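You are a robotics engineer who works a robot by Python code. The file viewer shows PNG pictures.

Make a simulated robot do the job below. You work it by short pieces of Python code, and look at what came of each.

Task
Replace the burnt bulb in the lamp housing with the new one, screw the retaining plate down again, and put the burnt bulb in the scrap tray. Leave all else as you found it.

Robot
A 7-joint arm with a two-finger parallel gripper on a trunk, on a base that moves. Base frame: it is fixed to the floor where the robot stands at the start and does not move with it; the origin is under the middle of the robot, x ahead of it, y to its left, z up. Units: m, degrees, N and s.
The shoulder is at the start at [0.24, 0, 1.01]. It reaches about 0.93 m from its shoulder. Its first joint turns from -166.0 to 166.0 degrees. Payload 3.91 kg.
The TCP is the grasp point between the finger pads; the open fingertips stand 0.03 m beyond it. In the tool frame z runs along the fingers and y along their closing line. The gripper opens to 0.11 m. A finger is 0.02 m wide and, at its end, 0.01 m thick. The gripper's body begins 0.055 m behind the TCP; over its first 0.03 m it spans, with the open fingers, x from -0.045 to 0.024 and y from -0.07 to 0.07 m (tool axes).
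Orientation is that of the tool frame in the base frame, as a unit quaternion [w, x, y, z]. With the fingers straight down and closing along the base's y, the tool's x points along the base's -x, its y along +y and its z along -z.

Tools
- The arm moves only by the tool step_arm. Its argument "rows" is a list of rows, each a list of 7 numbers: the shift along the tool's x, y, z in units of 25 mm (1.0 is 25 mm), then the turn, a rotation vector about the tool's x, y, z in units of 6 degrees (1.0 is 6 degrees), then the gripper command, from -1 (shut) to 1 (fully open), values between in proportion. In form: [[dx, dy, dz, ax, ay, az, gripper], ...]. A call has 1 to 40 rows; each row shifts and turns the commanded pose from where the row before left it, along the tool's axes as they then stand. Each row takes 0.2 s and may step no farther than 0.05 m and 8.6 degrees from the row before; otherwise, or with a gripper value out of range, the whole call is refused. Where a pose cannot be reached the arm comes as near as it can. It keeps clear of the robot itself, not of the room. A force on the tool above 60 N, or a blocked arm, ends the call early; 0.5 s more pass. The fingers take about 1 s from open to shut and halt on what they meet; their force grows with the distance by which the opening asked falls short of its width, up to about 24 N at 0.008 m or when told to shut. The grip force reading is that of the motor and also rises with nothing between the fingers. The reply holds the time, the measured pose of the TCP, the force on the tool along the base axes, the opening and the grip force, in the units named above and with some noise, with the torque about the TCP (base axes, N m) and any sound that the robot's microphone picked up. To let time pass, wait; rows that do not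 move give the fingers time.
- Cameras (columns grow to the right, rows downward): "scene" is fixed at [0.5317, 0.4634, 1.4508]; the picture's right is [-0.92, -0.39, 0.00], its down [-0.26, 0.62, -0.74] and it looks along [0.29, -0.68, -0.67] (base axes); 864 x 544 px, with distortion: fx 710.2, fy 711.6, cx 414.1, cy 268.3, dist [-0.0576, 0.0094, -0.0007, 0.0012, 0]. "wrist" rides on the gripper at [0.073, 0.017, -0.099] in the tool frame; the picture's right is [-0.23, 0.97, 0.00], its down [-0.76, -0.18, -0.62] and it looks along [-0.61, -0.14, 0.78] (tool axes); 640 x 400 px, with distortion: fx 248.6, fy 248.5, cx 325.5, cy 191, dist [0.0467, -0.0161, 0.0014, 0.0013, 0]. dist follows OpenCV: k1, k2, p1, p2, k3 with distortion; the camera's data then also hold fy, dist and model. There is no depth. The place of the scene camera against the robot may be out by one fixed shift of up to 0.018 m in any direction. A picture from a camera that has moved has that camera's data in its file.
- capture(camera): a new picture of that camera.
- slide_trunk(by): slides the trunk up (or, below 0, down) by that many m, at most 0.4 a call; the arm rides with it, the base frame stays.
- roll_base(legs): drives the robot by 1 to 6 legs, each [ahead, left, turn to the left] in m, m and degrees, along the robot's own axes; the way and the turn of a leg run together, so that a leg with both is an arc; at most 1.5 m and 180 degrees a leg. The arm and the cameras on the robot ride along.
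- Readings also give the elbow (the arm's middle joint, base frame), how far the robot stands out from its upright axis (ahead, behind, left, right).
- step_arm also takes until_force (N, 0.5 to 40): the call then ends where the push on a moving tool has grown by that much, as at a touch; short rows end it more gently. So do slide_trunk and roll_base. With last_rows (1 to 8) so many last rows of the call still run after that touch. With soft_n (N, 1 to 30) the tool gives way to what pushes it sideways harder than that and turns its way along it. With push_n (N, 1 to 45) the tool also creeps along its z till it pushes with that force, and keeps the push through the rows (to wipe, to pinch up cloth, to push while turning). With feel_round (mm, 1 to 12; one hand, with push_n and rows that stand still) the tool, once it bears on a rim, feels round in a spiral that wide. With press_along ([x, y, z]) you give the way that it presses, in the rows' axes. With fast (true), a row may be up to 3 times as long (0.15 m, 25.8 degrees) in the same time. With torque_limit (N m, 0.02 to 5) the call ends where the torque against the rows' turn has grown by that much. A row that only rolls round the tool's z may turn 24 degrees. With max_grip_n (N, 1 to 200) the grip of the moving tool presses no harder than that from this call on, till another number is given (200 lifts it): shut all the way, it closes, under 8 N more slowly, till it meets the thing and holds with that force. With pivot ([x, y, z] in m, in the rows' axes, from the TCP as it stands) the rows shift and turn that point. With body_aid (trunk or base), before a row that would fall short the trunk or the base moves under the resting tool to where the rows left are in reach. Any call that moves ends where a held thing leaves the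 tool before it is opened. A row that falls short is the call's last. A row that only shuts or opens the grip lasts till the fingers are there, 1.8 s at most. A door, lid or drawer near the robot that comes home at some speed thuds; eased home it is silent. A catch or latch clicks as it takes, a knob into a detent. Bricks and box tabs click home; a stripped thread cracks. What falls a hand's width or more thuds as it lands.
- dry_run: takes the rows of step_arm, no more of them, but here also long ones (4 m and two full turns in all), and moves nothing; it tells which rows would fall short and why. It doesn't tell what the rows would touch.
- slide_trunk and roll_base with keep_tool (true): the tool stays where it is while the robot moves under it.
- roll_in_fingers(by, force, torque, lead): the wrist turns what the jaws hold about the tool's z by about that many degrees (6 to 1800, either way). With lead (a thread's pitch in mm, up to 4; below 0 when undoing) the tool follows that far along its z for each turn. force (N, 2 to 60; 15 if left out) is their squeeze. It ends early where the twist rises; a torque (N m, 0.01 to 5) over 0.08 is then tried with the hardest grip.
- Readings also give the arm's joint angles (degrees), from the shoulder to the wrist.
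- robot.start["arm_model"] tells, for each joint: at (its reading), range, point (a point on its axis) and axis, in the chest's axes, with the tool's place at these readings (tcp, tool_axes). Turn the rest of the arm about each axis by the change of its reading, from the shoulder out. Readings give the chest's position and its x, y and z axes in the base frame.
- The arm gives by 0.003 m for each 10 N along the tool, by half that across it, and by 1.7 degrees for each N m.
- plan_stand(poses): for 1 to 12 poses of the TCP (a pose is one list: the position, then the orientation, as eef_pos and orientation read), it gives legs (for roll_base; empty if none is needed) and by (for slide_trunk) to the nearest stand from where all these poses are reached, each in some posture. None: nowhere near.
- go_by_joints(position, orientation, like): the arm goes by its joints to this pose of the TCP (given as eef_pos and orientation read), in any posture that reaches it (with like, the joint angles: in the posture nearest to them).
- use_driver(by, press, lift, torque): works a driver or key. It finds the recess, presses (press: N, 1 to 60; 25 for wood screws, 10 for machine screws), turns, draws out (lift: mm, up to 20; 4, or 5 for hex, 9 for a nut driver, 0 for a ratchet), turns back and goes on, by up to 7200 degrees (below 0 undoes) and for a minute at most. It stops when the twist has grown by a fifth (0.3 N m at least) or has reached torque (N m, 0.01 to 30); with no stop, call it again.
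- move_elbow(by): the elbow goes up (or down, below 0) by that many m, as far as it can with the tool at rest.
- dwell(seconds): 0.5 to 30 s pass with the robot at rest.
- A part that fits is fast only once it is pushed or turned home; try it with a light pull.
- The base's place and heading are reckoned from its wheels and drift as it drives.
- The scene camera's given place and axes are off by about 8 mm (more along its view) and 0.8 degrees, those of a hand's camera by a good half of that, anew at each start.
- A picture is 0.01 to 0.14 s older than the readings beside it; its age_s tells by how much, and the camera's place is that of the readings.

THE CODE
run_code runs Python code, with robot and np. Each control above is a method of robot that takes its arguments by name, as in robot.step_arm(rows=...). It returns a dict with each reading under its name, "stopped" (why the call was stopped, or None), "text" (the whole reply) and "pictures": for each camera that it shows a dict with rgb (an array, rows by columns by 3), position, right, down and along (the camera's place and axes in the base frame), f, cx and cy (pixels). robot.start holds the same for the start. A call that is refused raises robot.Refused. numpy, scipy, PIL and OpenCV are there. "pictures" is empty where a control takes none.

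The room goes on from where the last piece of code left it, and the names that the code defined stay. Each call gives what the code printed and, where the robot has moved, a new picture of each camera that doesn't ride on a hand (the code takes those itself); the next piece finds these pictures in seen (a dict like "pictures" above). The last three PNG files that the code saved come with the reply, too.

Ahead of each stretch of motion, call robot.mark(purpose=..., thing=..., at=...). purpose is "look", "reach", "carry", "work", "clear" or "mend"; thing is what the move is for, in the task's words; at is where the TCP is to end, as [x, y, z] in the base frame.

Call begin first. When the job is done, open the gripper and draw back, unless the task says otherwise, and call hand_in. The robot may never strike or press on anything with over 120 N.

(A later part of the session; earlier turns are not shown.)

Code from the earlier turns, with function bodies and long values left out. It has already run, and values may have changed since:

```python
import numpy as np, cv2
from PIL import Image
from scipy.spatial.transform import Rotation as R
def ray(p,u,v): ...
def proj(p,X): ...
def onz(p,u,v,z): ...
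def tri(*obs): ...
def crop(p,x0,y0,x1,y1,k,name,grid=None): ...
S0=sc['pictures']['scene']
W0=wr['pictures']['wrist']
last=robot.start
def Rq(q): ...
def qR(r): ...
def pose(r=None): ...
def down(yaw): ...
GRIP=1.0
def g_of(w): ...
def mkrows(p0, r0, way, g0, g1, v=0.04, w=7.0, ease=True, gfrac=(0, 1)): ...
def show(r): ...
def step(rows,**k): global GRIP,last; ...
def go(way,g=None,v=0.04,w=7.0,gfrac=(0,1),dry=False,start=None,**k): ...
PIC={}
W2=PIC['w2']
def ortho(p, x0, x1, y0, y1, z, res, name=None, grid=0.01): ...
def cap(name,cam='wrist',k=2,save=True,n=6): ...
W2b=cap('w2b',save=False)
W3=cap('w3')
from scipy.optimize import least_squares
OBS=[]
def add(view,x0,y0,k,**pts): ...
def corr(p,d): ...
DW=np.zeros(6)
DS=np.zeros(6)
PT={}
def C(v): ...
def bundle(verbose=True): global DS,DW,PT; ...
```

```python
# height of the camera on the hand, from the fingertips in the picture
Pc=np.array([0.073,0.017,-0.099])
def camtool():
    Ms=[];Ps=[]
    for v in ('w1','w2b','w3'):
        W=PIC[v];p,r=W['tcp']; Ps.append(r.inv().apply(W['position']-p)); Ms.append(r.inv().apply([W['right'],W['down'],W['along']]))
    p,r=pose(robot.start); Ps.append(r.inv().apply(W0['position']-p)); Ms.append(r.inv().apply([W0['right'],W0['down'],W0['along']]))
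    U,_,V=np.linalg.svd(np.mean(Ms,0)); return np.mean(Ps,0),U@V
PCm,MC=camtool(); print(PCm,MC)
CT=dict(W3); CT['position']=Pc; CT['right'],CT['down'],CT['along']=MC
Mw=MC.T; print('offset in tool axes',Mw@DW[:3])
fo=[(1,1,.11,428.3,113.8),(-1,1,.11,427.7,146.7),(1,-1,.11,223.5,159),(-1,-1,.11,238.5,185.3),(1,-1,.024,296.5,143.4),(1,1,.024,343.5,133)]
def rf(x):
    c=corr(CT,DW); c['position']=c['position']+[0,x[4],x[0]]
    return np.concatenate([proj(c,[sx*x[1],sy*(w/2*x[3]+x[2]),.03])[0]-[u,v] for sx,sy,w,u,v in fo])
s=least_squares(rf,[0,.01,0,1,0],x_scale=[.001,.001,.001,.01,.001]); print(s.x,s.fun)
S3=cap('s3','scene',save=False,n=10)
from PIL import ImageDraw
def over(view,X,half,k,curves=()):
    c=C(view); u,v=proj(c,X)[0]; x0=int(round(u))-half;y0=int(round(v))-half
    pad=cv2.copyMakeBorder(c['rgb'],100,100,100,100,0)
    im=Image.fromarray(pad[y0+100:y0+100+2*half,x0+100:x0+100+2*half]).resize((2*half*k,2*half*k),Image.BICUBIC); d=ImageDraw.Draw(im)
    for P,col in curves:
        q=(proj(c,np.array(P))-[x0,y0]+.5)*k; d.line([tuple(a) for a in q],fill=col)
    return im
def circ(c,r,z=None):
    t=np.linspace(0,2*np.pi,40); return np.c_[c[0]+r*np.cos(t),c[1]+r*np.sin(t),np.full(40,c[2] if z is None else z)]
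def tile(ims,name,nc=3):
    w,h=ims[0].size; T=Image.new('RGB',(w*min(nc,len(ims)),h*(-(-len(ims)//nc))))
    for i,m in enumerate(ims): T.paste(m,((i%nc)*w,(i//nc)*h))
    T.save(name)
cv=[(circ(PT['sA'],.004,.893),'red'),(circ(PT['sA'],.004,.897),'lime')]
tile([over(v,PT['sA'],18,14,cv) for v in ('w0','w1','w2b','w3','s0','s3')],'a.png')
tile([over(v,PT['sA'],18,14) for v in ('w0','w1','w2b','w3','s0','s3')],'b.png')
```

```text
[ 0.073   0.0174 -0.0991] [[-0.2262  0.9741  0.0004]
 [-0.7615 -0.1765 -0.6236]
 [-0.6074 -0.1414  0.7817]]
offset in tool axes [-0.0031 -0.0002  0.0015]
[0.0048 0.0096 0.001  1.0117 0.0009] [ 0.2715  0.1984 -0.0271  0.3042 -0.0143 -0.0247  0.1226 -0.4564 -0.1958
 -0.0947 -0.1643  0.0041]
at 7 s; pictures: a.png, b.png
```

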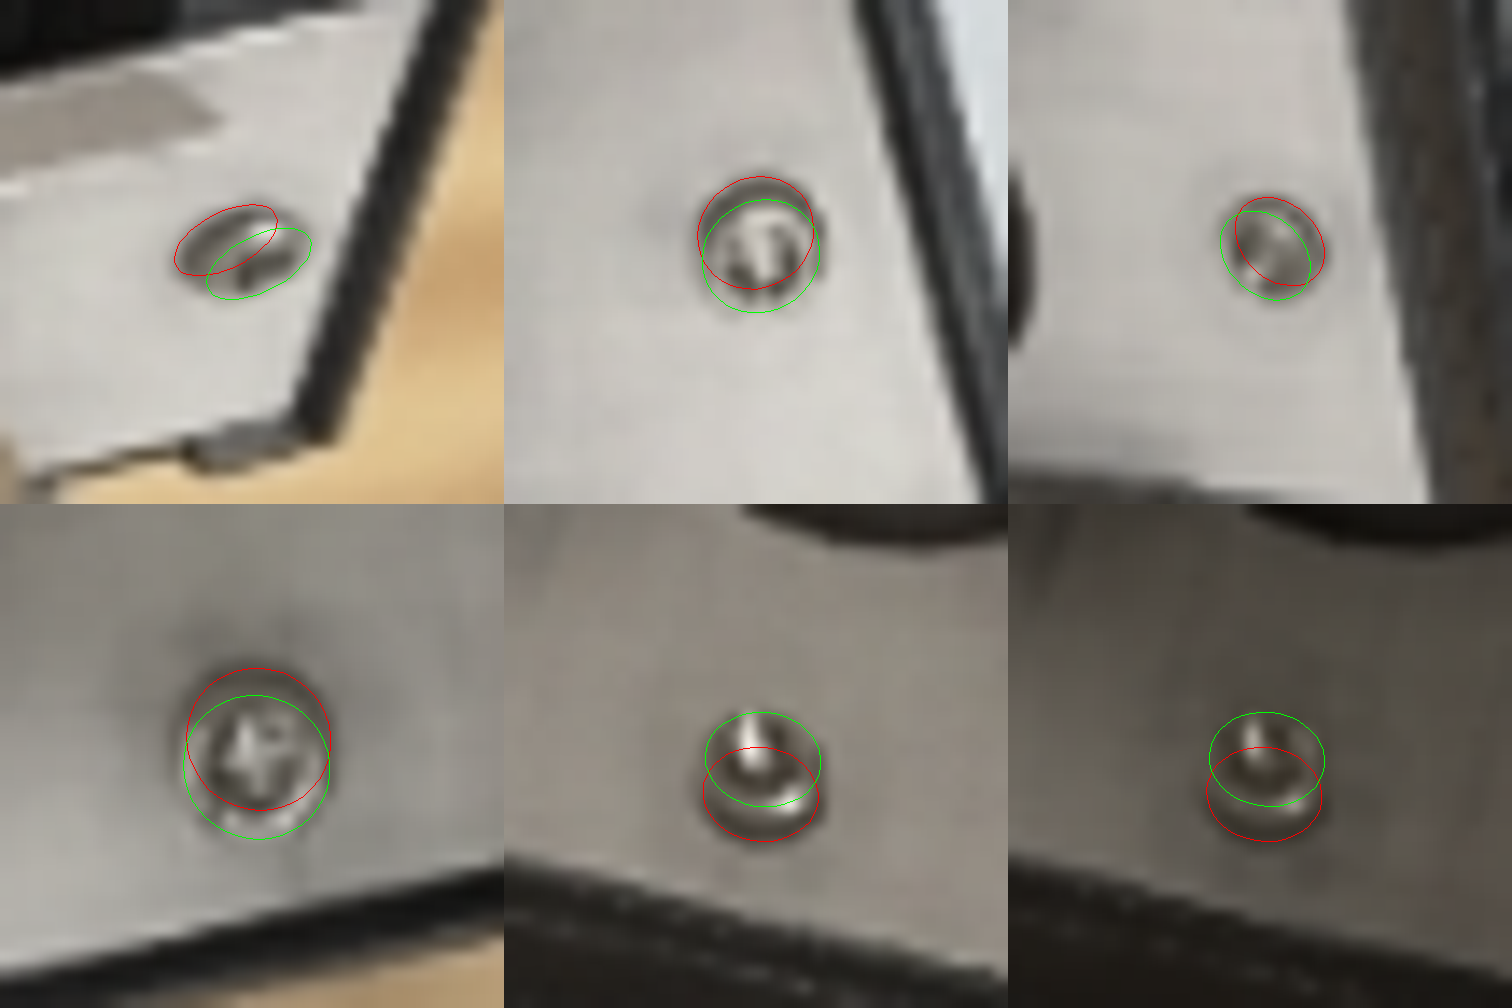

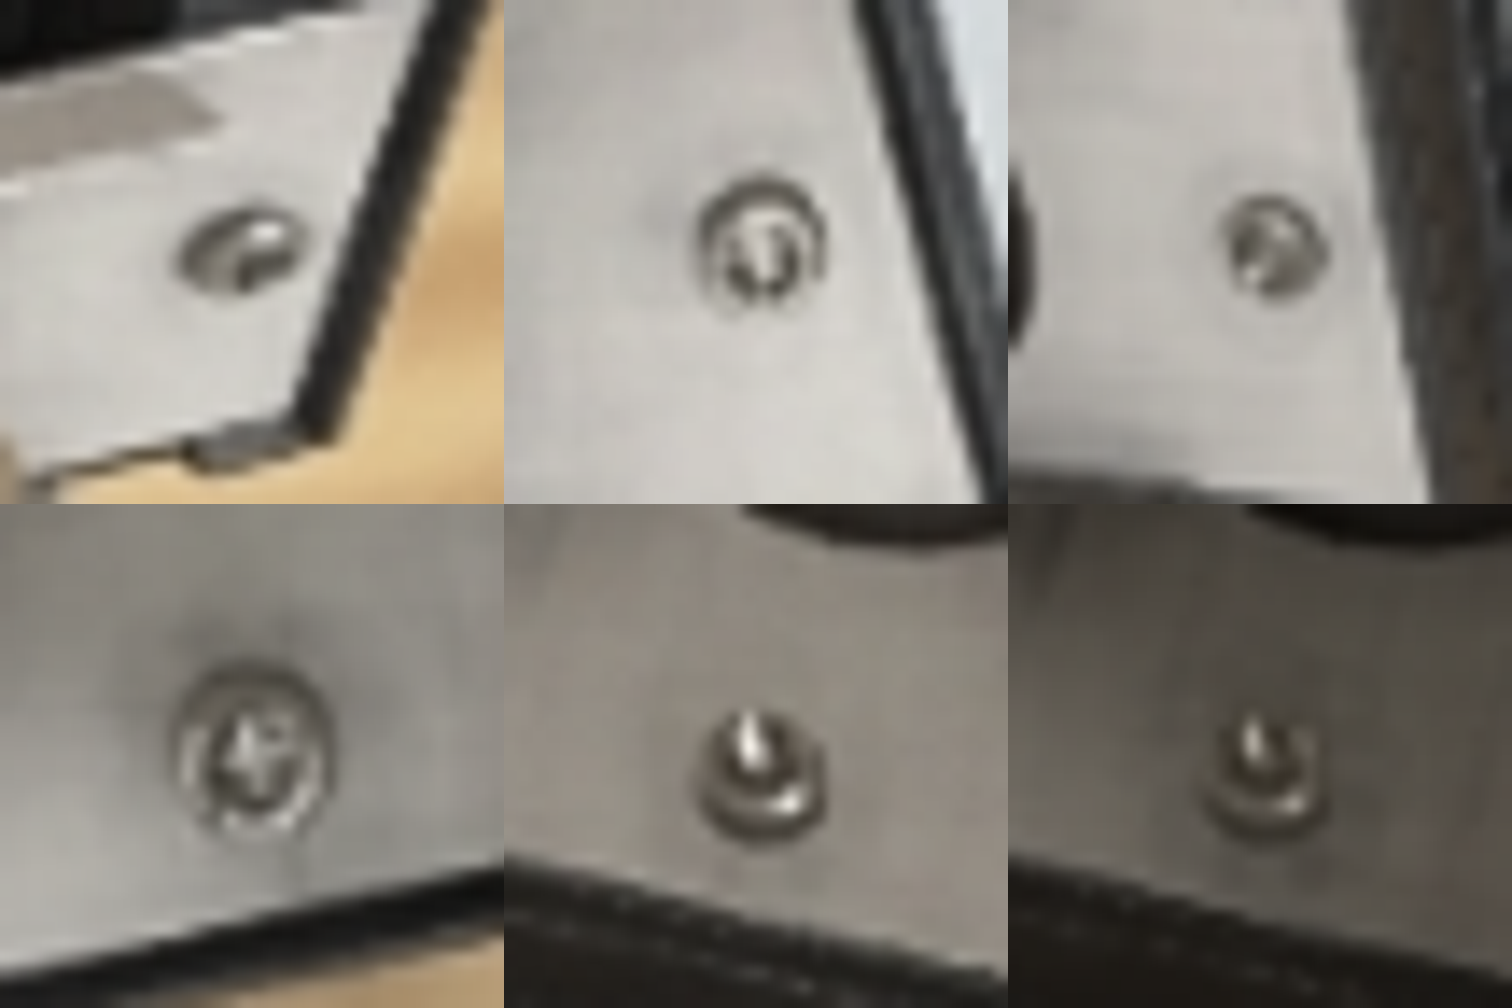

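```python
SAMP=[]
def sample(W,pr):
    p,r=pr; SAMP.append((r.inv().apply(W['position']-p),r.inv().apply([W['right'],W['down'],W['along']])))
for v in ('w1','w2b','w3'): sample(PIC[v],PIC[v]['tcp'])
sample(W0,pose(robot.start))
_lt=[last['time_s']]
def tcp_of(W):
    U,_,V=np.linalg.svd(np.mean([s[1] for s in SAMP],0)); Mc=U@V
    Pc=(np.sum([s[0] for s in SAMP],0)+4*np.array([0.073,0.017,-0.099]))/(len(SAMP)+4)
    r=R.from_matrix(np.array([W['right'],W['down'],W['along']]).T@Mc)
    return W['position']-r.apply(Pc),r
def tcp():
    W=robot.capture(camera='wrist')['pictures']['wrist']
    if last['time_s']!=_lt[0]: sample(W,pose()); _lt[0]=last['time_s']
    return tcp_of(W)
def yaw_of(r):
    y=r.apply([0,1,0]); return np.degrees(np.arctan2(-y[0],y[1]))
def st():
    p,r=tcp(); print('   tcp',p,'tip',p+r.apply([0,0,.03]),'yaw %.2f'%yaw_of(r),'z',r.apply([0,0,1])); return p,r
def go(way,g=None,v=0.04,w=7.0,gfrac=(0,1),dry=False,start=None,tail=0,**k):
    p,r=start or tcp()
    rows=mkrows(p,r,way,GRIP,GRIP if g is None else g,v,w,gfrac=gfrac)
    rows+=[[0,0,0,0,0,0,rows[-1][6]]]*tail
    if dry:
        d=robot.dry_run(rows=rows[:40]); print(len(rows),d['text']); return d
    o=step(rows,**k); st(); return o
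st()
A=PT['sA'].copy(); A[:2]+=[-0.0001,0.0001]
c=C('w3'); 
print('hole dia',[np.linalg.norm(onz(c,*a,.868)-onz(c,*b,.868)) for a,b in (((157.3,52),(166.5,55.6)),((160,49.3),(164,58.4)))])
robot.mark(purpose='reach',thing='left screw of the retaining plate',at=[A[0],A[1],0.921])
go([([A[0],A[1],0.936],down(51))],g=g_of(0.016),v=0.02,w=8)
W4=cap('w4',save=False); crop(W4,250,60,410,200,8,'a.png',10)
```

```text
tcp [0.6322 0.0503 0.9849] tip [0.6321 0.0503 0.9549] yaw 96.15 z [-0.003  -0.0007 -1.    ]
hole dia [np.float64(0.006286675420841883), np.float64(0.006060139544234442)]
t 8.6 pos [0.641  0.0537 0.9373] z [ 0.  0. -1.] y [-0.7792  0.6268  0.    ] F [0.3, -0.1, 0.4] T [-0.01, 0.0, -0.02] w 0.0153 gf 0.0 stop None
   joints [-69.2, 102.1, 75.9, 119.2, 72.6, 96.1, 76.5] elbow [0.3962, 0.3142, 1.0946]
   >> joints allow a turn about the tool's z of: [100.0, -120.0]
   tcp [0.641  0.0537 0.9366] tip [0.641  0.0537 0.9066] yaw 51.07 z [-0.0002  0.0013 -1.    ]
at 9 s; pictures: scene, a.png
```

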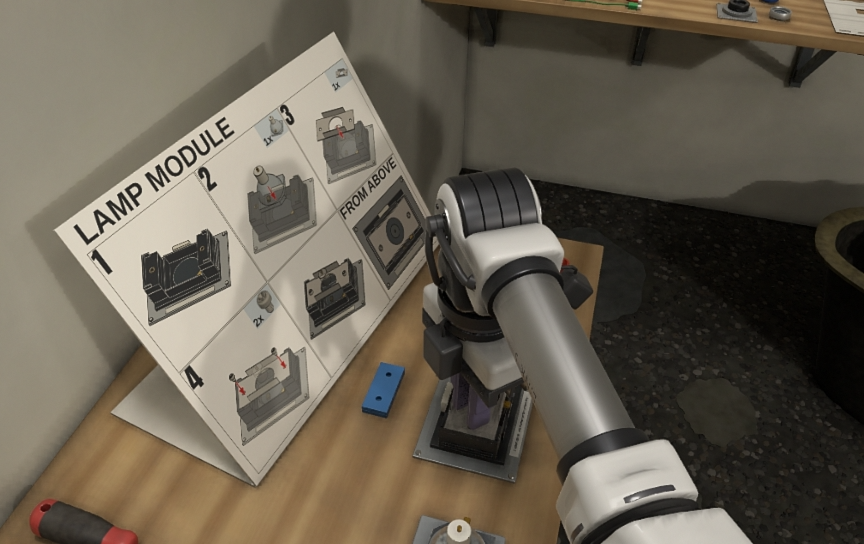

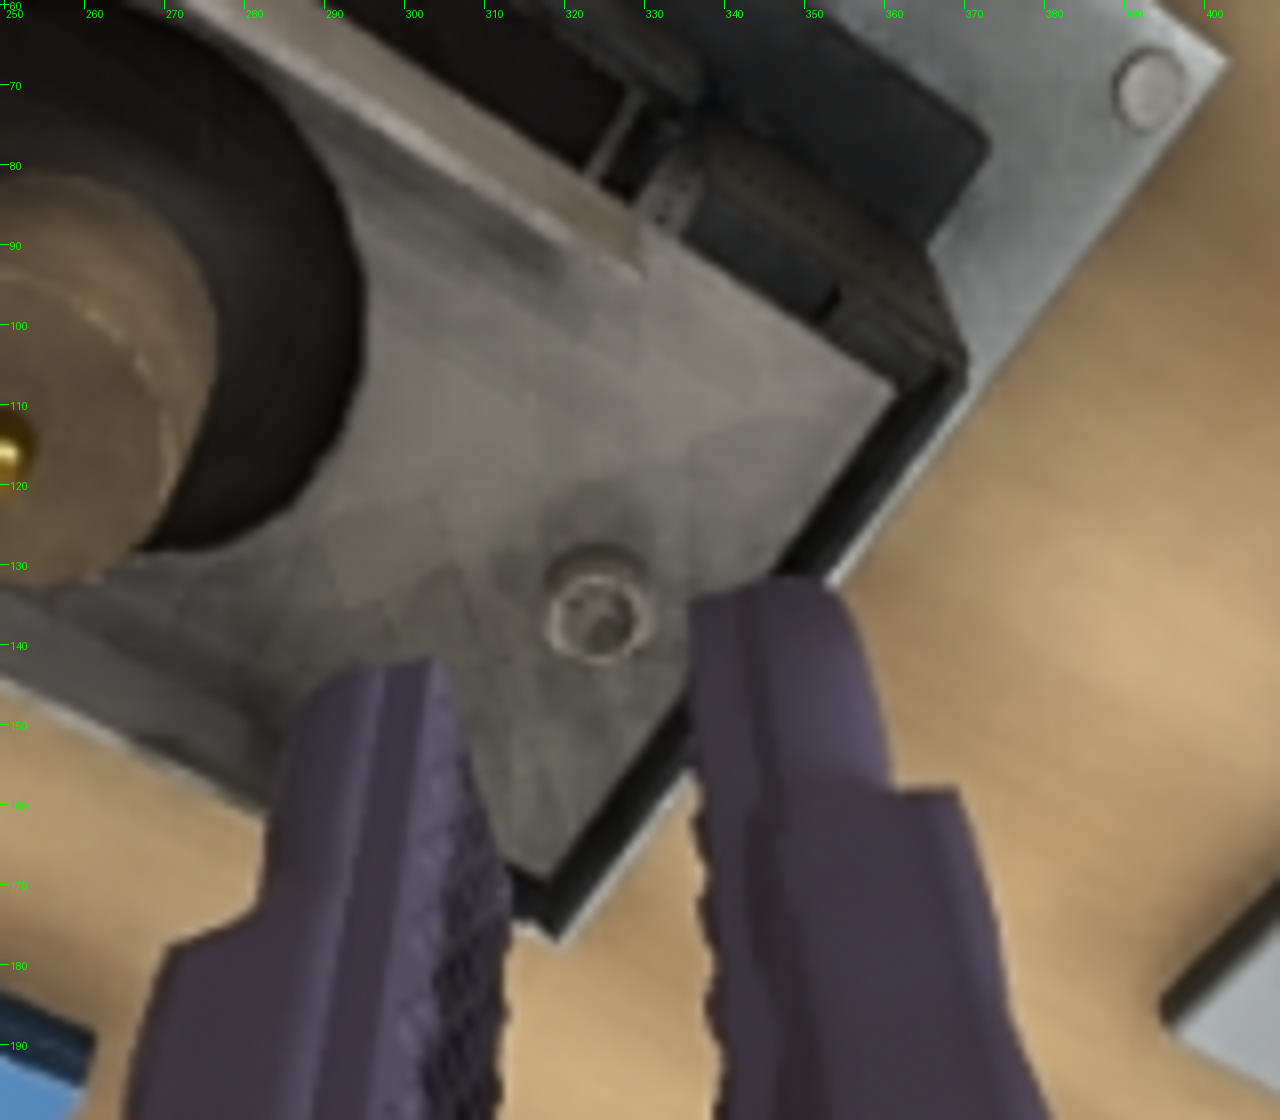

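```python
n0=len(OBS)
add('w4',250,60,8,sA=(598,615),c1=(1150,90),k1=(1229,62),p1=(895,392),p2=(545,878),r2=(556,944),r1=(968,385))
for v,n,u,w in OBS[n0:]: print(n,proj(C(v),PT[n])[0]-[u,w])
bundle(False); print(PT['sA'],PT['sB'],PT['p1'],PT['p2'],PT['r1'],PT['r2'])
for s_ in SAMP: print(s_[0])
cv=[(circ(PT['sA'],.0042,PT['p1'][2]),'red'),(circ(PT['sA'],.0036,PT['p1'][2]+.005),'lime')]
tile([over(v,PT['sA'],18,14,cv) for v in ('w0','w1','w2b','w3','s0','w4')],'a.png')
```

```text
sA [-1.5319  0.6211]
c1 [-2.1787  0.2689]
k1 [-1.5675  0.4628]
p1 [-1.7014  0.8958]
p2 [-1.5359  1.2789]
r2 [-1.5958  0.0729]
r1 [-1.8948  1.1089]
DW [ 0.0001  0.0017  0.0041 -0.0054 -0.0014  0.0049] [0.0002 0.0027 0.0034 0.0009 0.0006 0.0006] 
DS [ 0.0112 -0.014  -0.0045  0.0126 -0.0074  0.0088] rms 0.3020694514257001
  big w1 k1 [ 0.2664 -1.1021]
  big w1 p2 [ 0.1267 -1.0947]
  big w4 c1 [-1.2539 -0.0276]
  big w4 r2 [-0.8172 -0.0893]
[0.6397 0.0517 0.8956] [ 0.6491 -0.0326  0.8948] [0.6144 0.0592 0.8918] [0.6638 0.0645 0.8912] [0.6103 0.0623 0.894 ] [0.667  0.0679 0.8941]
[ 0.0723  0.0181 -0.0985]
[ 0.0718  0.0161 -0.0995]
[ 0.0741  0.0178 -0.0996]
[ 0.0739  0.0177 -0.0988]
[ 0.0731  0.0173 -0.0982]
at 9 s; pictures: a.png
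```

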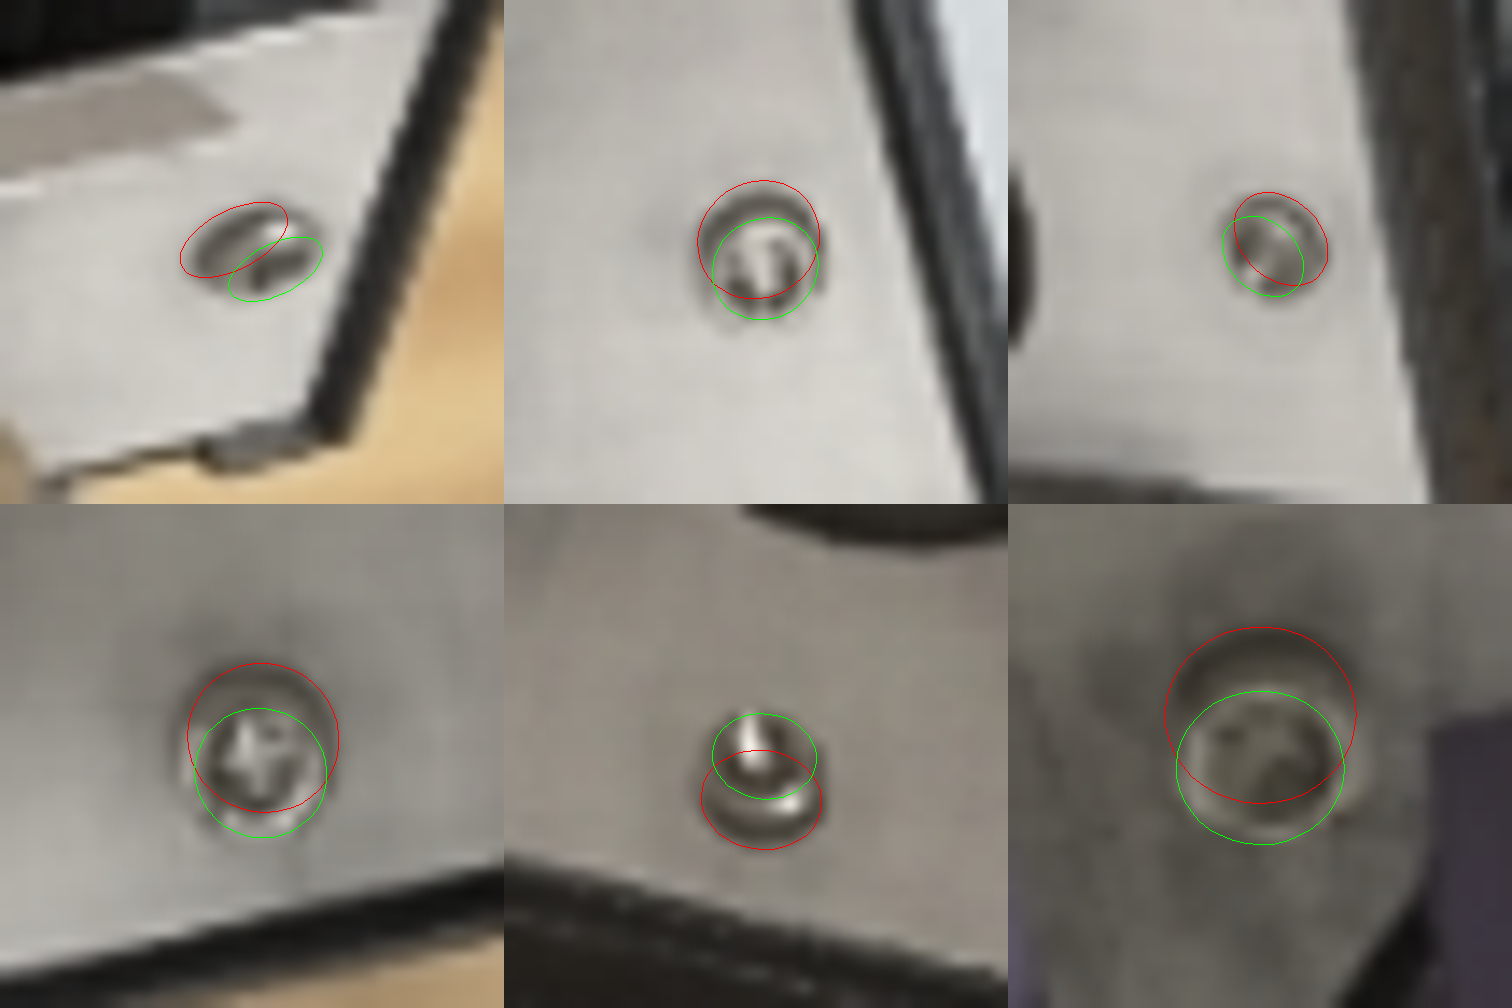

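```python
FO=list(fo)+[(1,-1,.0153,250+436/8-.5,60+657/8-.5),(1,1,.0153,250+690/8-.5,60+601/8-.5)]
PIC['w0']['tcp']=pose(robot.start)
U,_,V=np.linalg.svd(np.mean([s[1] for s in SAMP],0)); MC=U@V; PC=np.array([0.073,0.0172,-0.099])
def prior_pose(W):
    r=R.from_matrix(np.array([W['right'],W['down'],W['along']]).T@MC); p=W['position']-r.apply(PC)
    p2,r2=W['tcp']; return (p+p2)/2, r*R.from_rotvec((r.inv()*r2).as_rotvec()/2)
MOUNT=np.zeros(6); FING=np.array([.01,.001,.03]); VP={}
def camat(p,r,m=None,W=None):
    m=MOUNT if m is None else m
    q=dict(W or W3); q['position']=p+r.apply(PC+m[:3]); M=r.as_matrix()@R.from_rotvec(m[3:]).as_matrix()@MC.T
    q['right'],q['down'],q['along']=M.T; return q
def vpose(v,d=None):
    p,r=prior_pose(PIC[v]); d=VP.get(v,np.zeros(6)) if d is None else d
    return p+d[:3],R.from_rotvec(d[3:])*r
def C(v):
    p=PIC[v]
    return corr(p,DS) if p['f']>500 else camat(*vpose(v),W=p)
I0=R.identity(); ZC=[]  # ZC: (point name, measured z, sd)
def bundle(verbose=True,only=None):
    global MOUNT,DS,PT,FING
    names=sorted({o[1] for o in OBS if sum(1 for q in OBS if q[1]==o[1])>1})
    X0=[PT[nm] if nm in PT else tri(*[(C(v),u,w) for v,n,u,w in OBS if n==nm])[0] for nm in names]
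    views=sorted({o[0] for o in OBS}); wv=[v for v in views if PIC[v]['f']<500]
    ob={v:[o for o in OBS if o[0]==v and o[1] in names] for v in views}
    idx={v:[names.index(o[1]) for o in ob[v]] for v in views}; uv={v:np.array([o[2:] for o in ob[v]]) for v in views}
    pp={v:prior_pose(PIC[v]) for v in wv}; F=np.array(FO); n1=15+6*len(wv)
    def res(x):
        X=x[n1:].reshape(-1,3); D=x[15:n1].reshape(-1,6)
        out=[x[:3]/.004*.35,x[3:6]/.008*.35,x[6:9]/.015*.35,x[9:12]/.014*.35,(x[12:15]-[.01,.001,.03])/[.001,.003,.001]*.35,(D/[.0005,.0005,.0005,.0015,.0015,.0015]).ravel()*.35]
        out.append([(X[names.index(n)][2]-z)/sd*.35 for n,z,sd in ZC])
        out.append((proj(camat(np.zeros(3),I0,x[:6]),np.c_[F[:,0]*x[12],F[:,1]*(F[:,2]/2+x[13]),np.full(len(F),x[14])])-F[:,3:]).ravel())
        for v in views:
            if v in wv:
                d=D[wv.index(v)]; c=camat(pp[v][0]+d[:3],R.from_rotvec(d[3:])*pp[v][1],x[:6])
            else: c=corr(PIC[v],x[6:12])
            out.append((proj(c,X[idx[v]])-uv[v]).ravel())
        return np.concatenate(out)
    s=least_squares(res,np.r_[MOUNT,DS,FING,np.ravel([VP.get(v,np.zeros(6)) for v in wv]),np.ravel(X0)],loss='soft_l1',f_scale=.6,x_scale=.001,max_nfev=30)
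    MOUNT,DS,FING=s.x[:6],s.x[6:12],s.x[12:15]; PT=dict(zip(names,s.x[n1:].reshape(-1,3)))
    for i,v in enumerate(wv): VP[v]=s.x[15+6*i:21+6*i]
    sd=np.sqrt(np.diag(np.linalg.inv(s.jac.T@s.jac)))*.35
    print('MOUNT',MOUNT,sd[:6],'FING',FING,'rms',np.sqrt(np.mean(s.fun**2)))
    for v in wv[-6:]: print('  ',v,VP[v])
    if verbose:
        for i,n in enumerate(names):
            if only is None or n in only: print(n,PT[n],sd[n1+3*i:n1+3+3*i])
    for v,n,u,w in OBS:
        if n in PT:
            e=proj(C(v),PT[n])[0]-[u,w]
            if np.hypot(*e)>.9: print('  big',v,n,e)
bundle()
p,r=vpose('w4'); print(p,PT['sA']-p-r.apply([0,0,.03]))
```

```text
MOUNT [-0.0046 -0.0002  0.0068 -0.0024 -0.0016  0.0052] [0.0003 0.0003 0.0011 0.0016 0.002  0.0015] FING [0.0095 0.001  0.0297] rms 0.18470032044506976
   w0 [ 0.0001 -0.      0.0002  0.0005 -0.0004 -0.0004]
   w1 [-0.0002  0.0001 -0.0003  0.0002  0.0007  0.    ]
   w2b [ 0.0005 -0.      0.0004 -0.0005 -0.0008  0.001 ]
   w3 [-0.0005  0.0003 -0.      0.0001 -0.0002 -0.0002]
   w4 [ 0.0001 -0.0003 -0.0002 -0.0002 -0.     -0.0001]
b1 [0.7305 0.0514 0.8605] [0.0007 0.0005 0.0015]
b2 [0.7583 0.0543 0.8604] [0.0008 0.0005 0.0015]
b3 [ 0.7651 -0.0089  0.8603] [0.0009 0.0005 0.0016]
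b4 [ 0.7376 -0.0119  0.8604] [0.0008 0.0005 0.0016]
c1 [0.5902 0.0701 0.8546] [0.0004 0.0004 0.0013]
c2 [0.6837 0.0799 0.8544] [0.0006 0.0005 0.0014]
c4 [ 0.604  -0.0597  0.853 ] [0.0007 0.0012 0.0024]
f2 [0.6647 0.0429 0.8989] [0.0006 0.0005 0.0016]
f3 [ 0.6706 -0.0168  0.8981] [0.0006 0.0004 0.0015]
h1 [0.7462 0.0379 0.861 ] [0.0007 0.0005 0.0015]
h2 [0.7496 0.0042 0.8611] [0.0008 0.0005 0.0016]
k1 [0.5849 0.0742 0.8536] [0.0004 0.0004 0.0013]
k2 [0.6879 0.085  0.8534] [0.0006 0.0005 0.0014]
k4 [ 0.5997 -0.0642  0.8527] [0.0007 0.0012 0.0024]
neck [0.6435 0.0102 0.911 ] [0.0005 0.0004 0.0013]
p1 [0.6138 0.0596 0.8871] [0.0004 0.0004 0.0013]
p2 [0.6627 0.0647 0.8872] [0.0006 0.0005 0.0015]
p3 [ 0.6739 -0.0396  0.8864] [0.0008 0.0008 0.0018]
p4 [ 0.6241 -0.0434  0.8877] [0.0006 0.0009 0.0019]
pin [0.6434 0.0107 0.9155] [0.0005 0.0004 0.0013]
r1 [0.6098 0.0623 0.8901] [0.0004 0.0005 0.0014]
r2 [0.6661 0.0683 0.8894] [0.0006 0.0005 0.0014]
r3 [ 0.6767 -0.0411  0.89  ] [0.0008 0.0008 0.0018]
r4 [ 0.6213 -0.0469  0.8897] [0.0007 0.0009 0.0019]
sA [0.639  0.0522 0.8907] [0.0004 0.0004 0.0013]
sB [ 0.6481 -0.0317  0.8898] [0.0007 0.0008 0.0017]
[0.6411 0.0534 0.9367] [-0.002  -0.0012 -0.016 ]
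at 9 s; pictures: none, as the robot has not moved
```

```python
def tcp():
    W=robot.capture(camera='wrist')['pictures']['wrist']; W=dict(W); W['tcp']=pose(); return prior_pose(W)
def relrows(ds,g=None,r=None):
    r=r or tcp()[1]
    return [[*(float(a) for a in r.inv().apply(d)/.025),0,0,0,GRIP if g is None else g] for d in ds]
rows=relrows([[-0.001,-0.0006,-0.005],[-0.001,-0.0006,-0.005],[0,0,-0.003]]+[[0,0,-0.001]]*9)
step(rows,until_force=2.0); st()
W5=cap('w5',save=False); crop(W5,270,100,390,200,10,'a.png',10)
print(proj(camat(np.zeros(3),I0),[[0,0,.03],[0,0,.028]]))
```

```text
t 11.3 pos [0.6371 0.0508 0.9206] z [ 0.0018  0.0009 -1.    ] y [-0.7791  0.6268 -0.0009] F [0.6, -0.1, 0.7] T [-0.01, 0.0, -0.02] w 0.0153 gf 0.1 stop stopped in row 11: the force on the tool changed by as much as was asked; the commanded pose now lies on the row's line, as far along as the tool got
   joints [-69.4, 101.0, 77.7, 120.7, 74.4, 94.8, 75.7] elbow [0.3965, 0.3174, 1.0852]
   >> joints allow a turn about the tool's z of: [100.0, -140.0]
   >> stopped in row 11: the force on the tool changed by as much as was asked; the commanded pose now lies on the row's line, as far along as the tool got
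   tcp [0.6375 0.0509 0.9204] tip [0.6375 0.0509 0.8904] yaw 51.13 z [ 0.0004  0.0014 -1.    ]
[[323.7852 153.0476]
 [323.7745 154.8726]]
at 11 s; pictures: scene, a.png
```

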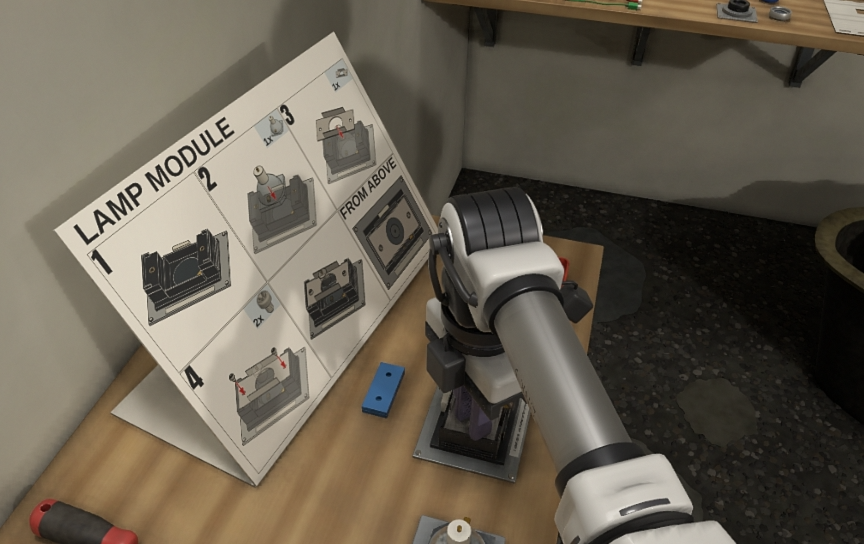

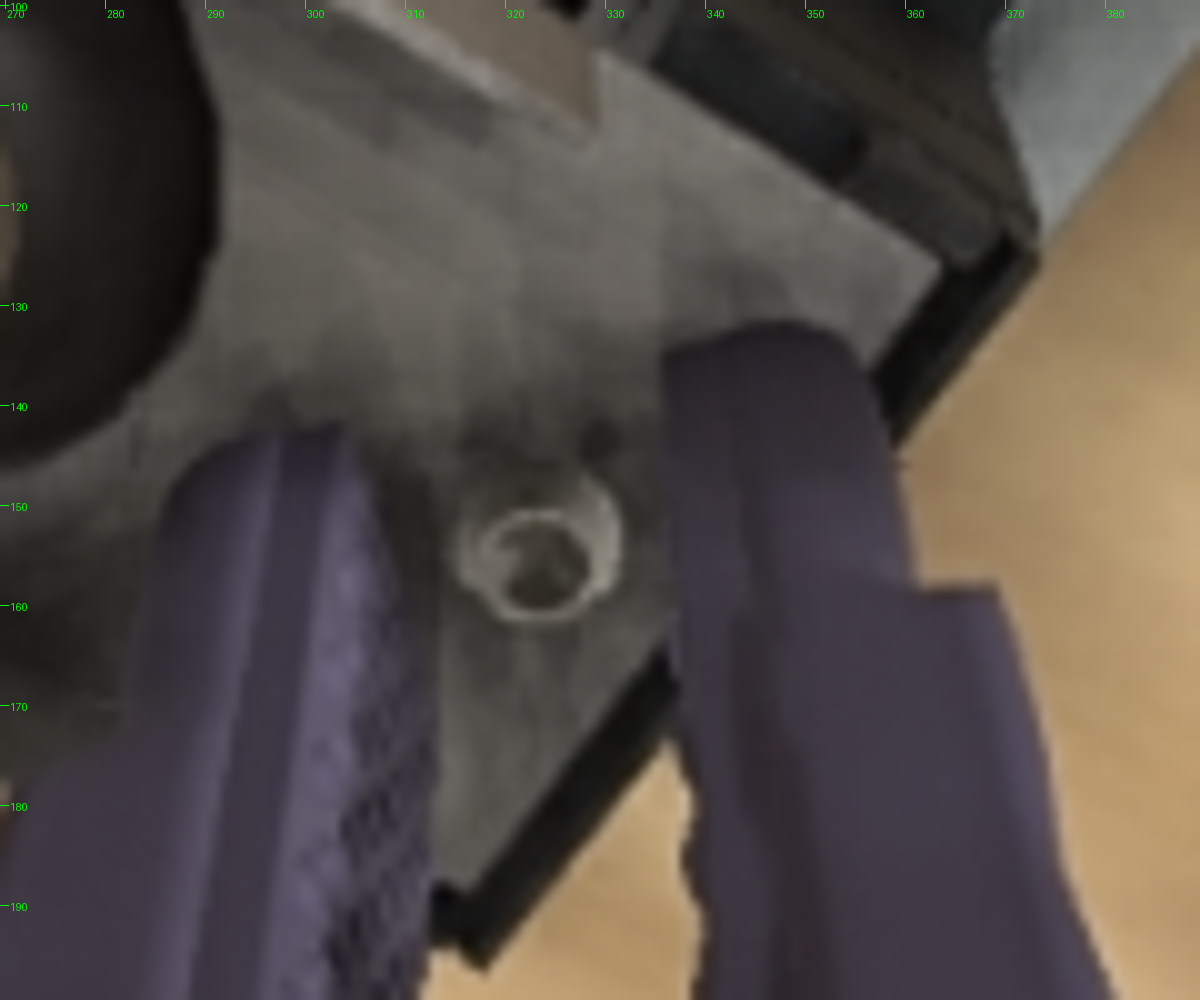

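```python
add('w5',270,100,10,sA=(537,560),p1=(941,264),r2=(486,971),r1=(1041,258),p2=(468,893))
bundle(only=['sA','sB','p1','r1','r2'])
p,r=vpose('w5'); d=PT['sA']-p-r.apply([0,0,.03]); print(p,d)
robot.mark(purpose='work',thing='left screw of the retaining plate',at=[*PT['sA'][:2],0.9205])
rows=relrows([[d[0],d[1],0.0]])+[[0,0,0,0,0,0,-1]]
step(rows); st()
W6=cap('w6',save=False); crop(W6,270,100,390,200,10,'a.png',10)
```

```text
MOUNT [-0.0047 -0.0002  0.0068 -0.0023 -0.0008  0.0053] [0.0003 0.0003 0.0011 0.0016 0.002  0.0015] FING [0.0095 0.001  0.0298] rms 0.18986788800336596
   w0 [ 0.0001 -0.      0.0002  0.0006 -0.0006 -0.0003]
   w1 [-0.0003 -0.     -0.0003 -0.      0.0007  0.0001]
   w2b [ 0.0005 -0.0001  0.0004 -0.0007 -0.0008  0.001 ]
   w3 [-0.0007  0.0001 -0.      0.0001 -0.     -0.0001]
   w4 [-0.0001 -0.0005 -0.0001 -0.0003 -0.0001  0.0001]
   w5 [ 0.0005  0.0005 -0.0002  0.0001  0.0002 -0.0004]
p1 [0.6136 0.0594 0.887 ] [0.0004 0.0004 0.0013]
r1 [0.6095 0.0622 0.8899] [0.0004 0.0005 0.0014]
r2 [0.6659 0.0681 0.8894] [0.0006 0.0005 0.0013]
sA [0.6389 0.052  0.8908] [0.0004 0.0004 0.0012]
sB [ 0.6479 -0.0318  0.89  ] [0.0007 0.0007 0.0017]
[0.638  0.0514 0.9201] [0.0009 0.0005 0.0007]
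t 12.1 pos [0.6386 0.0516 0.9198] z [ 0.0018  0.0009 -1.    ] y [-0.7791  0.6268 -0.0009] F [-0.7, -0.2, -0.8] T [0.02, -0.01, 0.02] w 0.0072 gf 23.6 stop None
   joints [-69.4, 101.0, 77.8, 120.5, 74.4, 94.8, 75.8] elbow [0.3965, 0.3174, 1.0852]
   >> joints allow a turn about the tool's z of: [100.0, -140.0]
   tcp [0.6387 0.052  0.9196] tip [0.6387 0.0521 0.8896] yaw 51.17 z [ 0.001   0.0011 -1.    ]
at 12 s; pictures: scene, a.png
```

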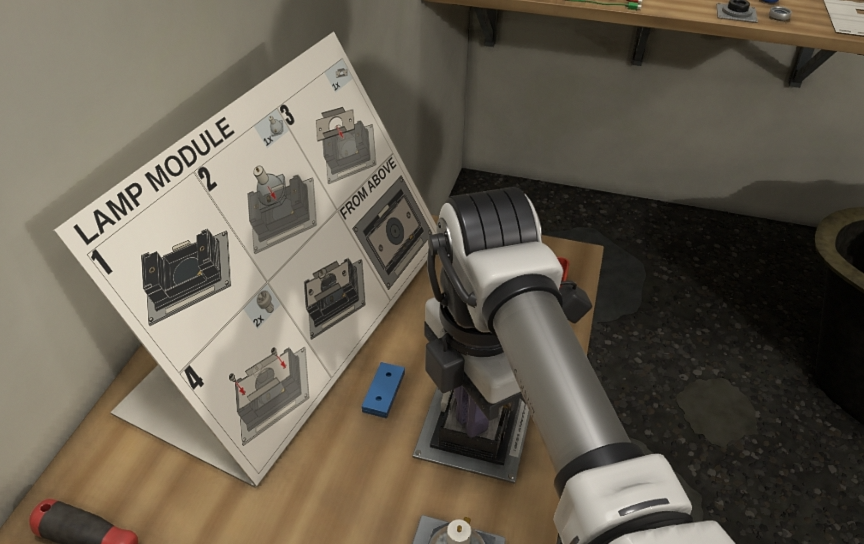

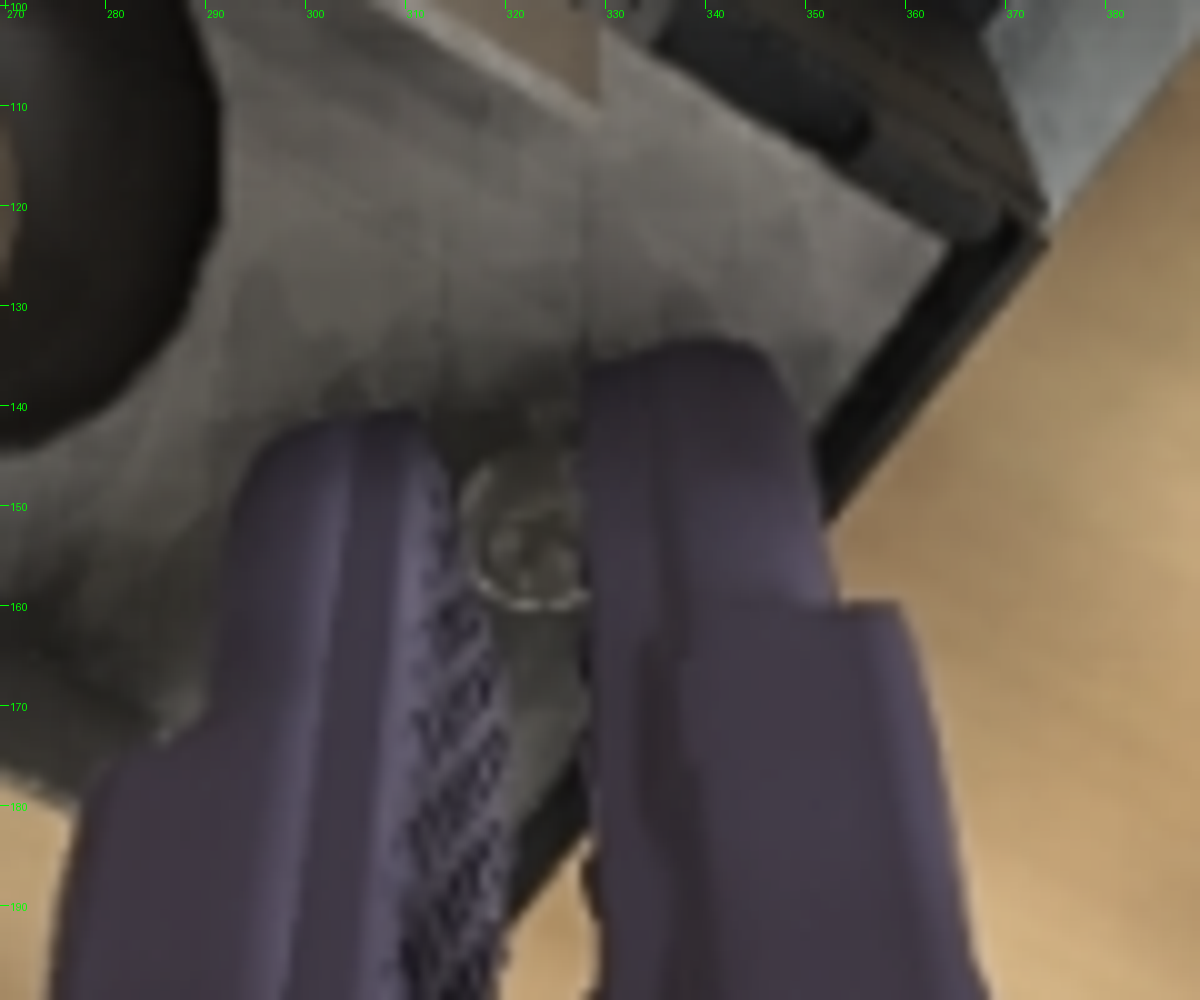

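```python
step([[0,0,0,0,0,-0.5,-1]]*2+[[0,0,0,0,0,-1,-1]]*2,torque_limit=0.35); st()
W7=cap('w7',save=False); crop(W7,290,120,360,185,14,'a.png',10)
```

```text
t 13.3 pos [0.6387 0.0513 0.9198] z [ 0.0016  0.0011 -1.    ] y [-0.933   0.3599 -0.0011] F [0.6, 0.7, 0.9] T [-0.03, -0.01, 0.01] w 0.0073 gf 23.9 stop None
   joints [-69.7, 102.9, 78.8, 120.5, 73.3, 93.0, 58.6] elbow [0.3935, 0.3178, 1.097]
   >> joints allow a turn about the tool's z of: [110.0, -120.0]
   tcp [0.6393 0.0511 0.9201] tip [0.6393 0.0512 0.8901] yaw 68.88 z [ 0.0005  0.0016 -1.    ]
at 13 s; pictures: scene, a.png
```

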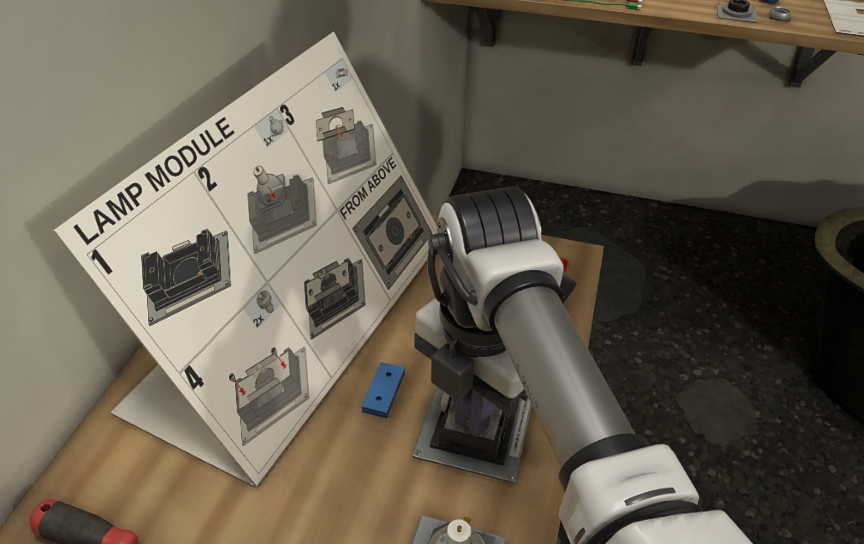

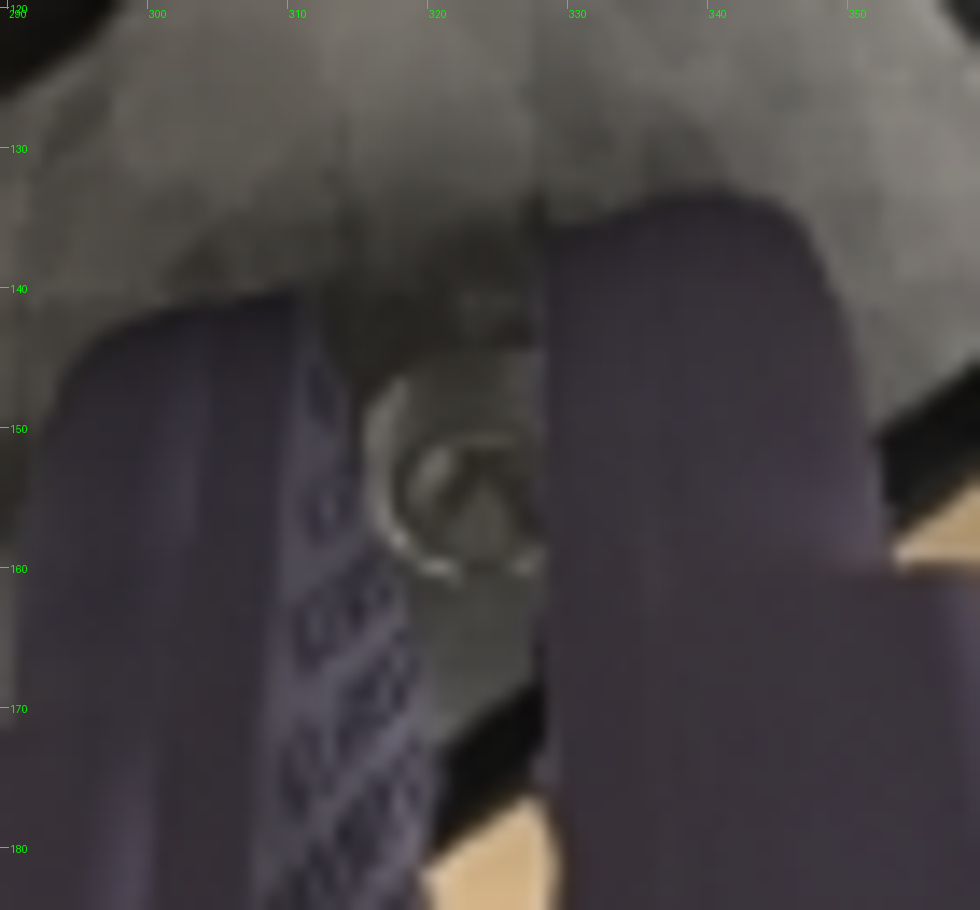

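```python
def roll(**k):
    global last,GRIP
    last=robot.roll_in_fingers(**k); show(last); st()
    GRIP=-1 if last['gripper_force']>5 else g_of(last['width']); return last
roll(by=-720,force=24,torque=0.2,lead=-0.6)
W8=cap('w8',save=False); crop(W8,270,100,390,200,10,'a.png',10)
```

```text
t 30.0 pos [0.64   0.0503 0.9213] z [ 0.0002  0.002  -1.    ] y [-0.1871 -0.9823 -0.002 ] F [0.6, -0.6, -0.7] T [0.01, -0.01, 0.04] w 0.0 gf 16.7 stop the grip shut on nothing
   joints [-66.2, 90.2, 71.4, 120.4, 80.3, 106.0, -44.8] elbow [0.4188, 0.3175, 1.0215]
   >> fingers rolled: -220.0
   >> strokes: 3
   >> stopped: the grip shut on nothing
   tcp [0.6402 0.0509 0.921 ] tip [0.6402 0.051  0.891 ] yaw 169.18 z [ 0.0004  0.0021 -1.    ]
at 30 s; pictures: scene, a.png
```

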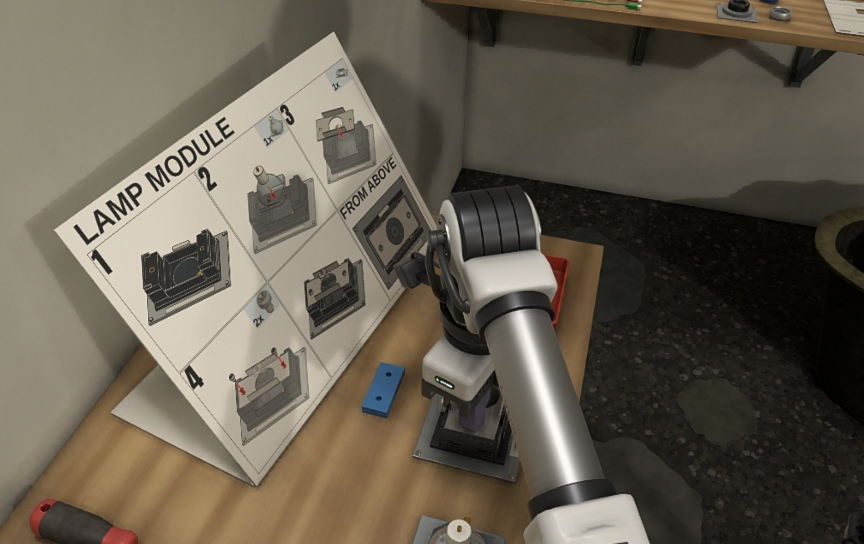

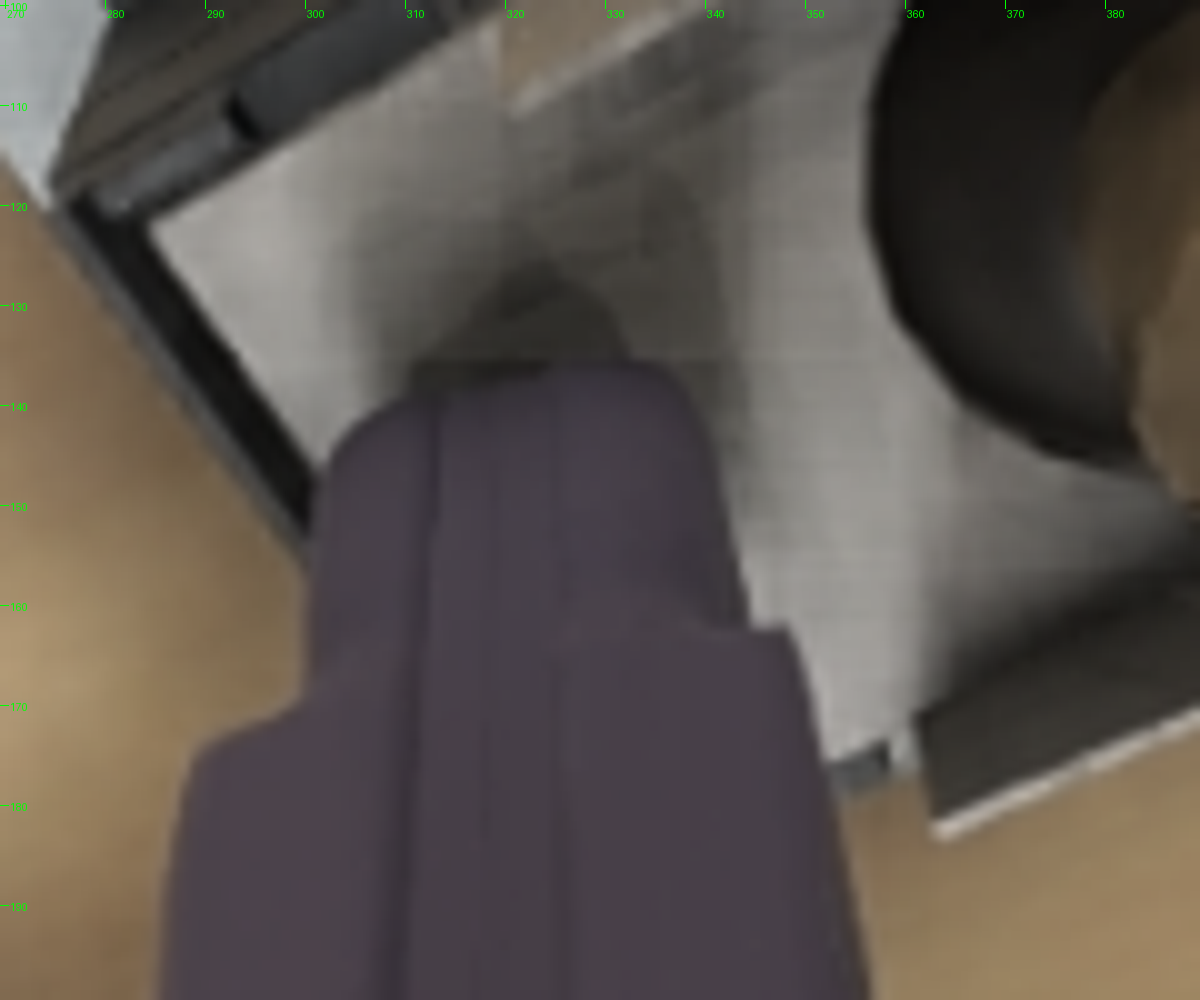

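```python
A=PT['sA'].copy()
e_long=PT['sA']-PT['sB']; e_long[2]=0; e_long/=np.linalg.norm(e_long); HY=np.degrees(np.arctan2(e_long[1],e_long[0])); print('housing yaw',HY)
robot.mark(purpose='mend',thing='left screw of the retaining plate',at=[A[0],A[1],0.918])
p,r=tcp()
rows=mkrows(p,r,[([*(A-0.003*e_long)[:2],0.9225],down(HY))],g_of(0.016),g_of(0.016),v=.02,w=8.4)
step(rows); st()
W9=cap('w9',save=False); crop(W9,270,100,390,200,10,'a.png',10)
S9=cap('s9','scene',save=False,n=10)
tile([over(v,PT['sA'],18,14) for v in ('w3','w5','w9','s0','s3','s9')],'b.png')
```

```text
housing yaw 96.12354452805921
t 32.4 pos [0.6389 0.0505 0.9225] z [ 0.0042  0.0016 -1.    ] y [-0.9945 -0.1045 -0.0043] F [0.1, 0.0, -0.5] T [0.0, -0.04, 0.0] w 0.0163 gf 0.0 stop None
   joints [-68.5, 98.4, 75.8, 120.6, 75.7, 97.7, 30.1] elbow [0.4041, 0.3175, 1.0685]
   >> joints allow a turn about the tool's z of: [140.0, -160.0]
   tcp [0.6394 0.0502 0.9226] tip [0.6395 0.0503 0.8926] yaw 95.91 z [ 0.0032  0.0004 -1.    ]
at 32 s; pictures: scene, a.png, b.png
```

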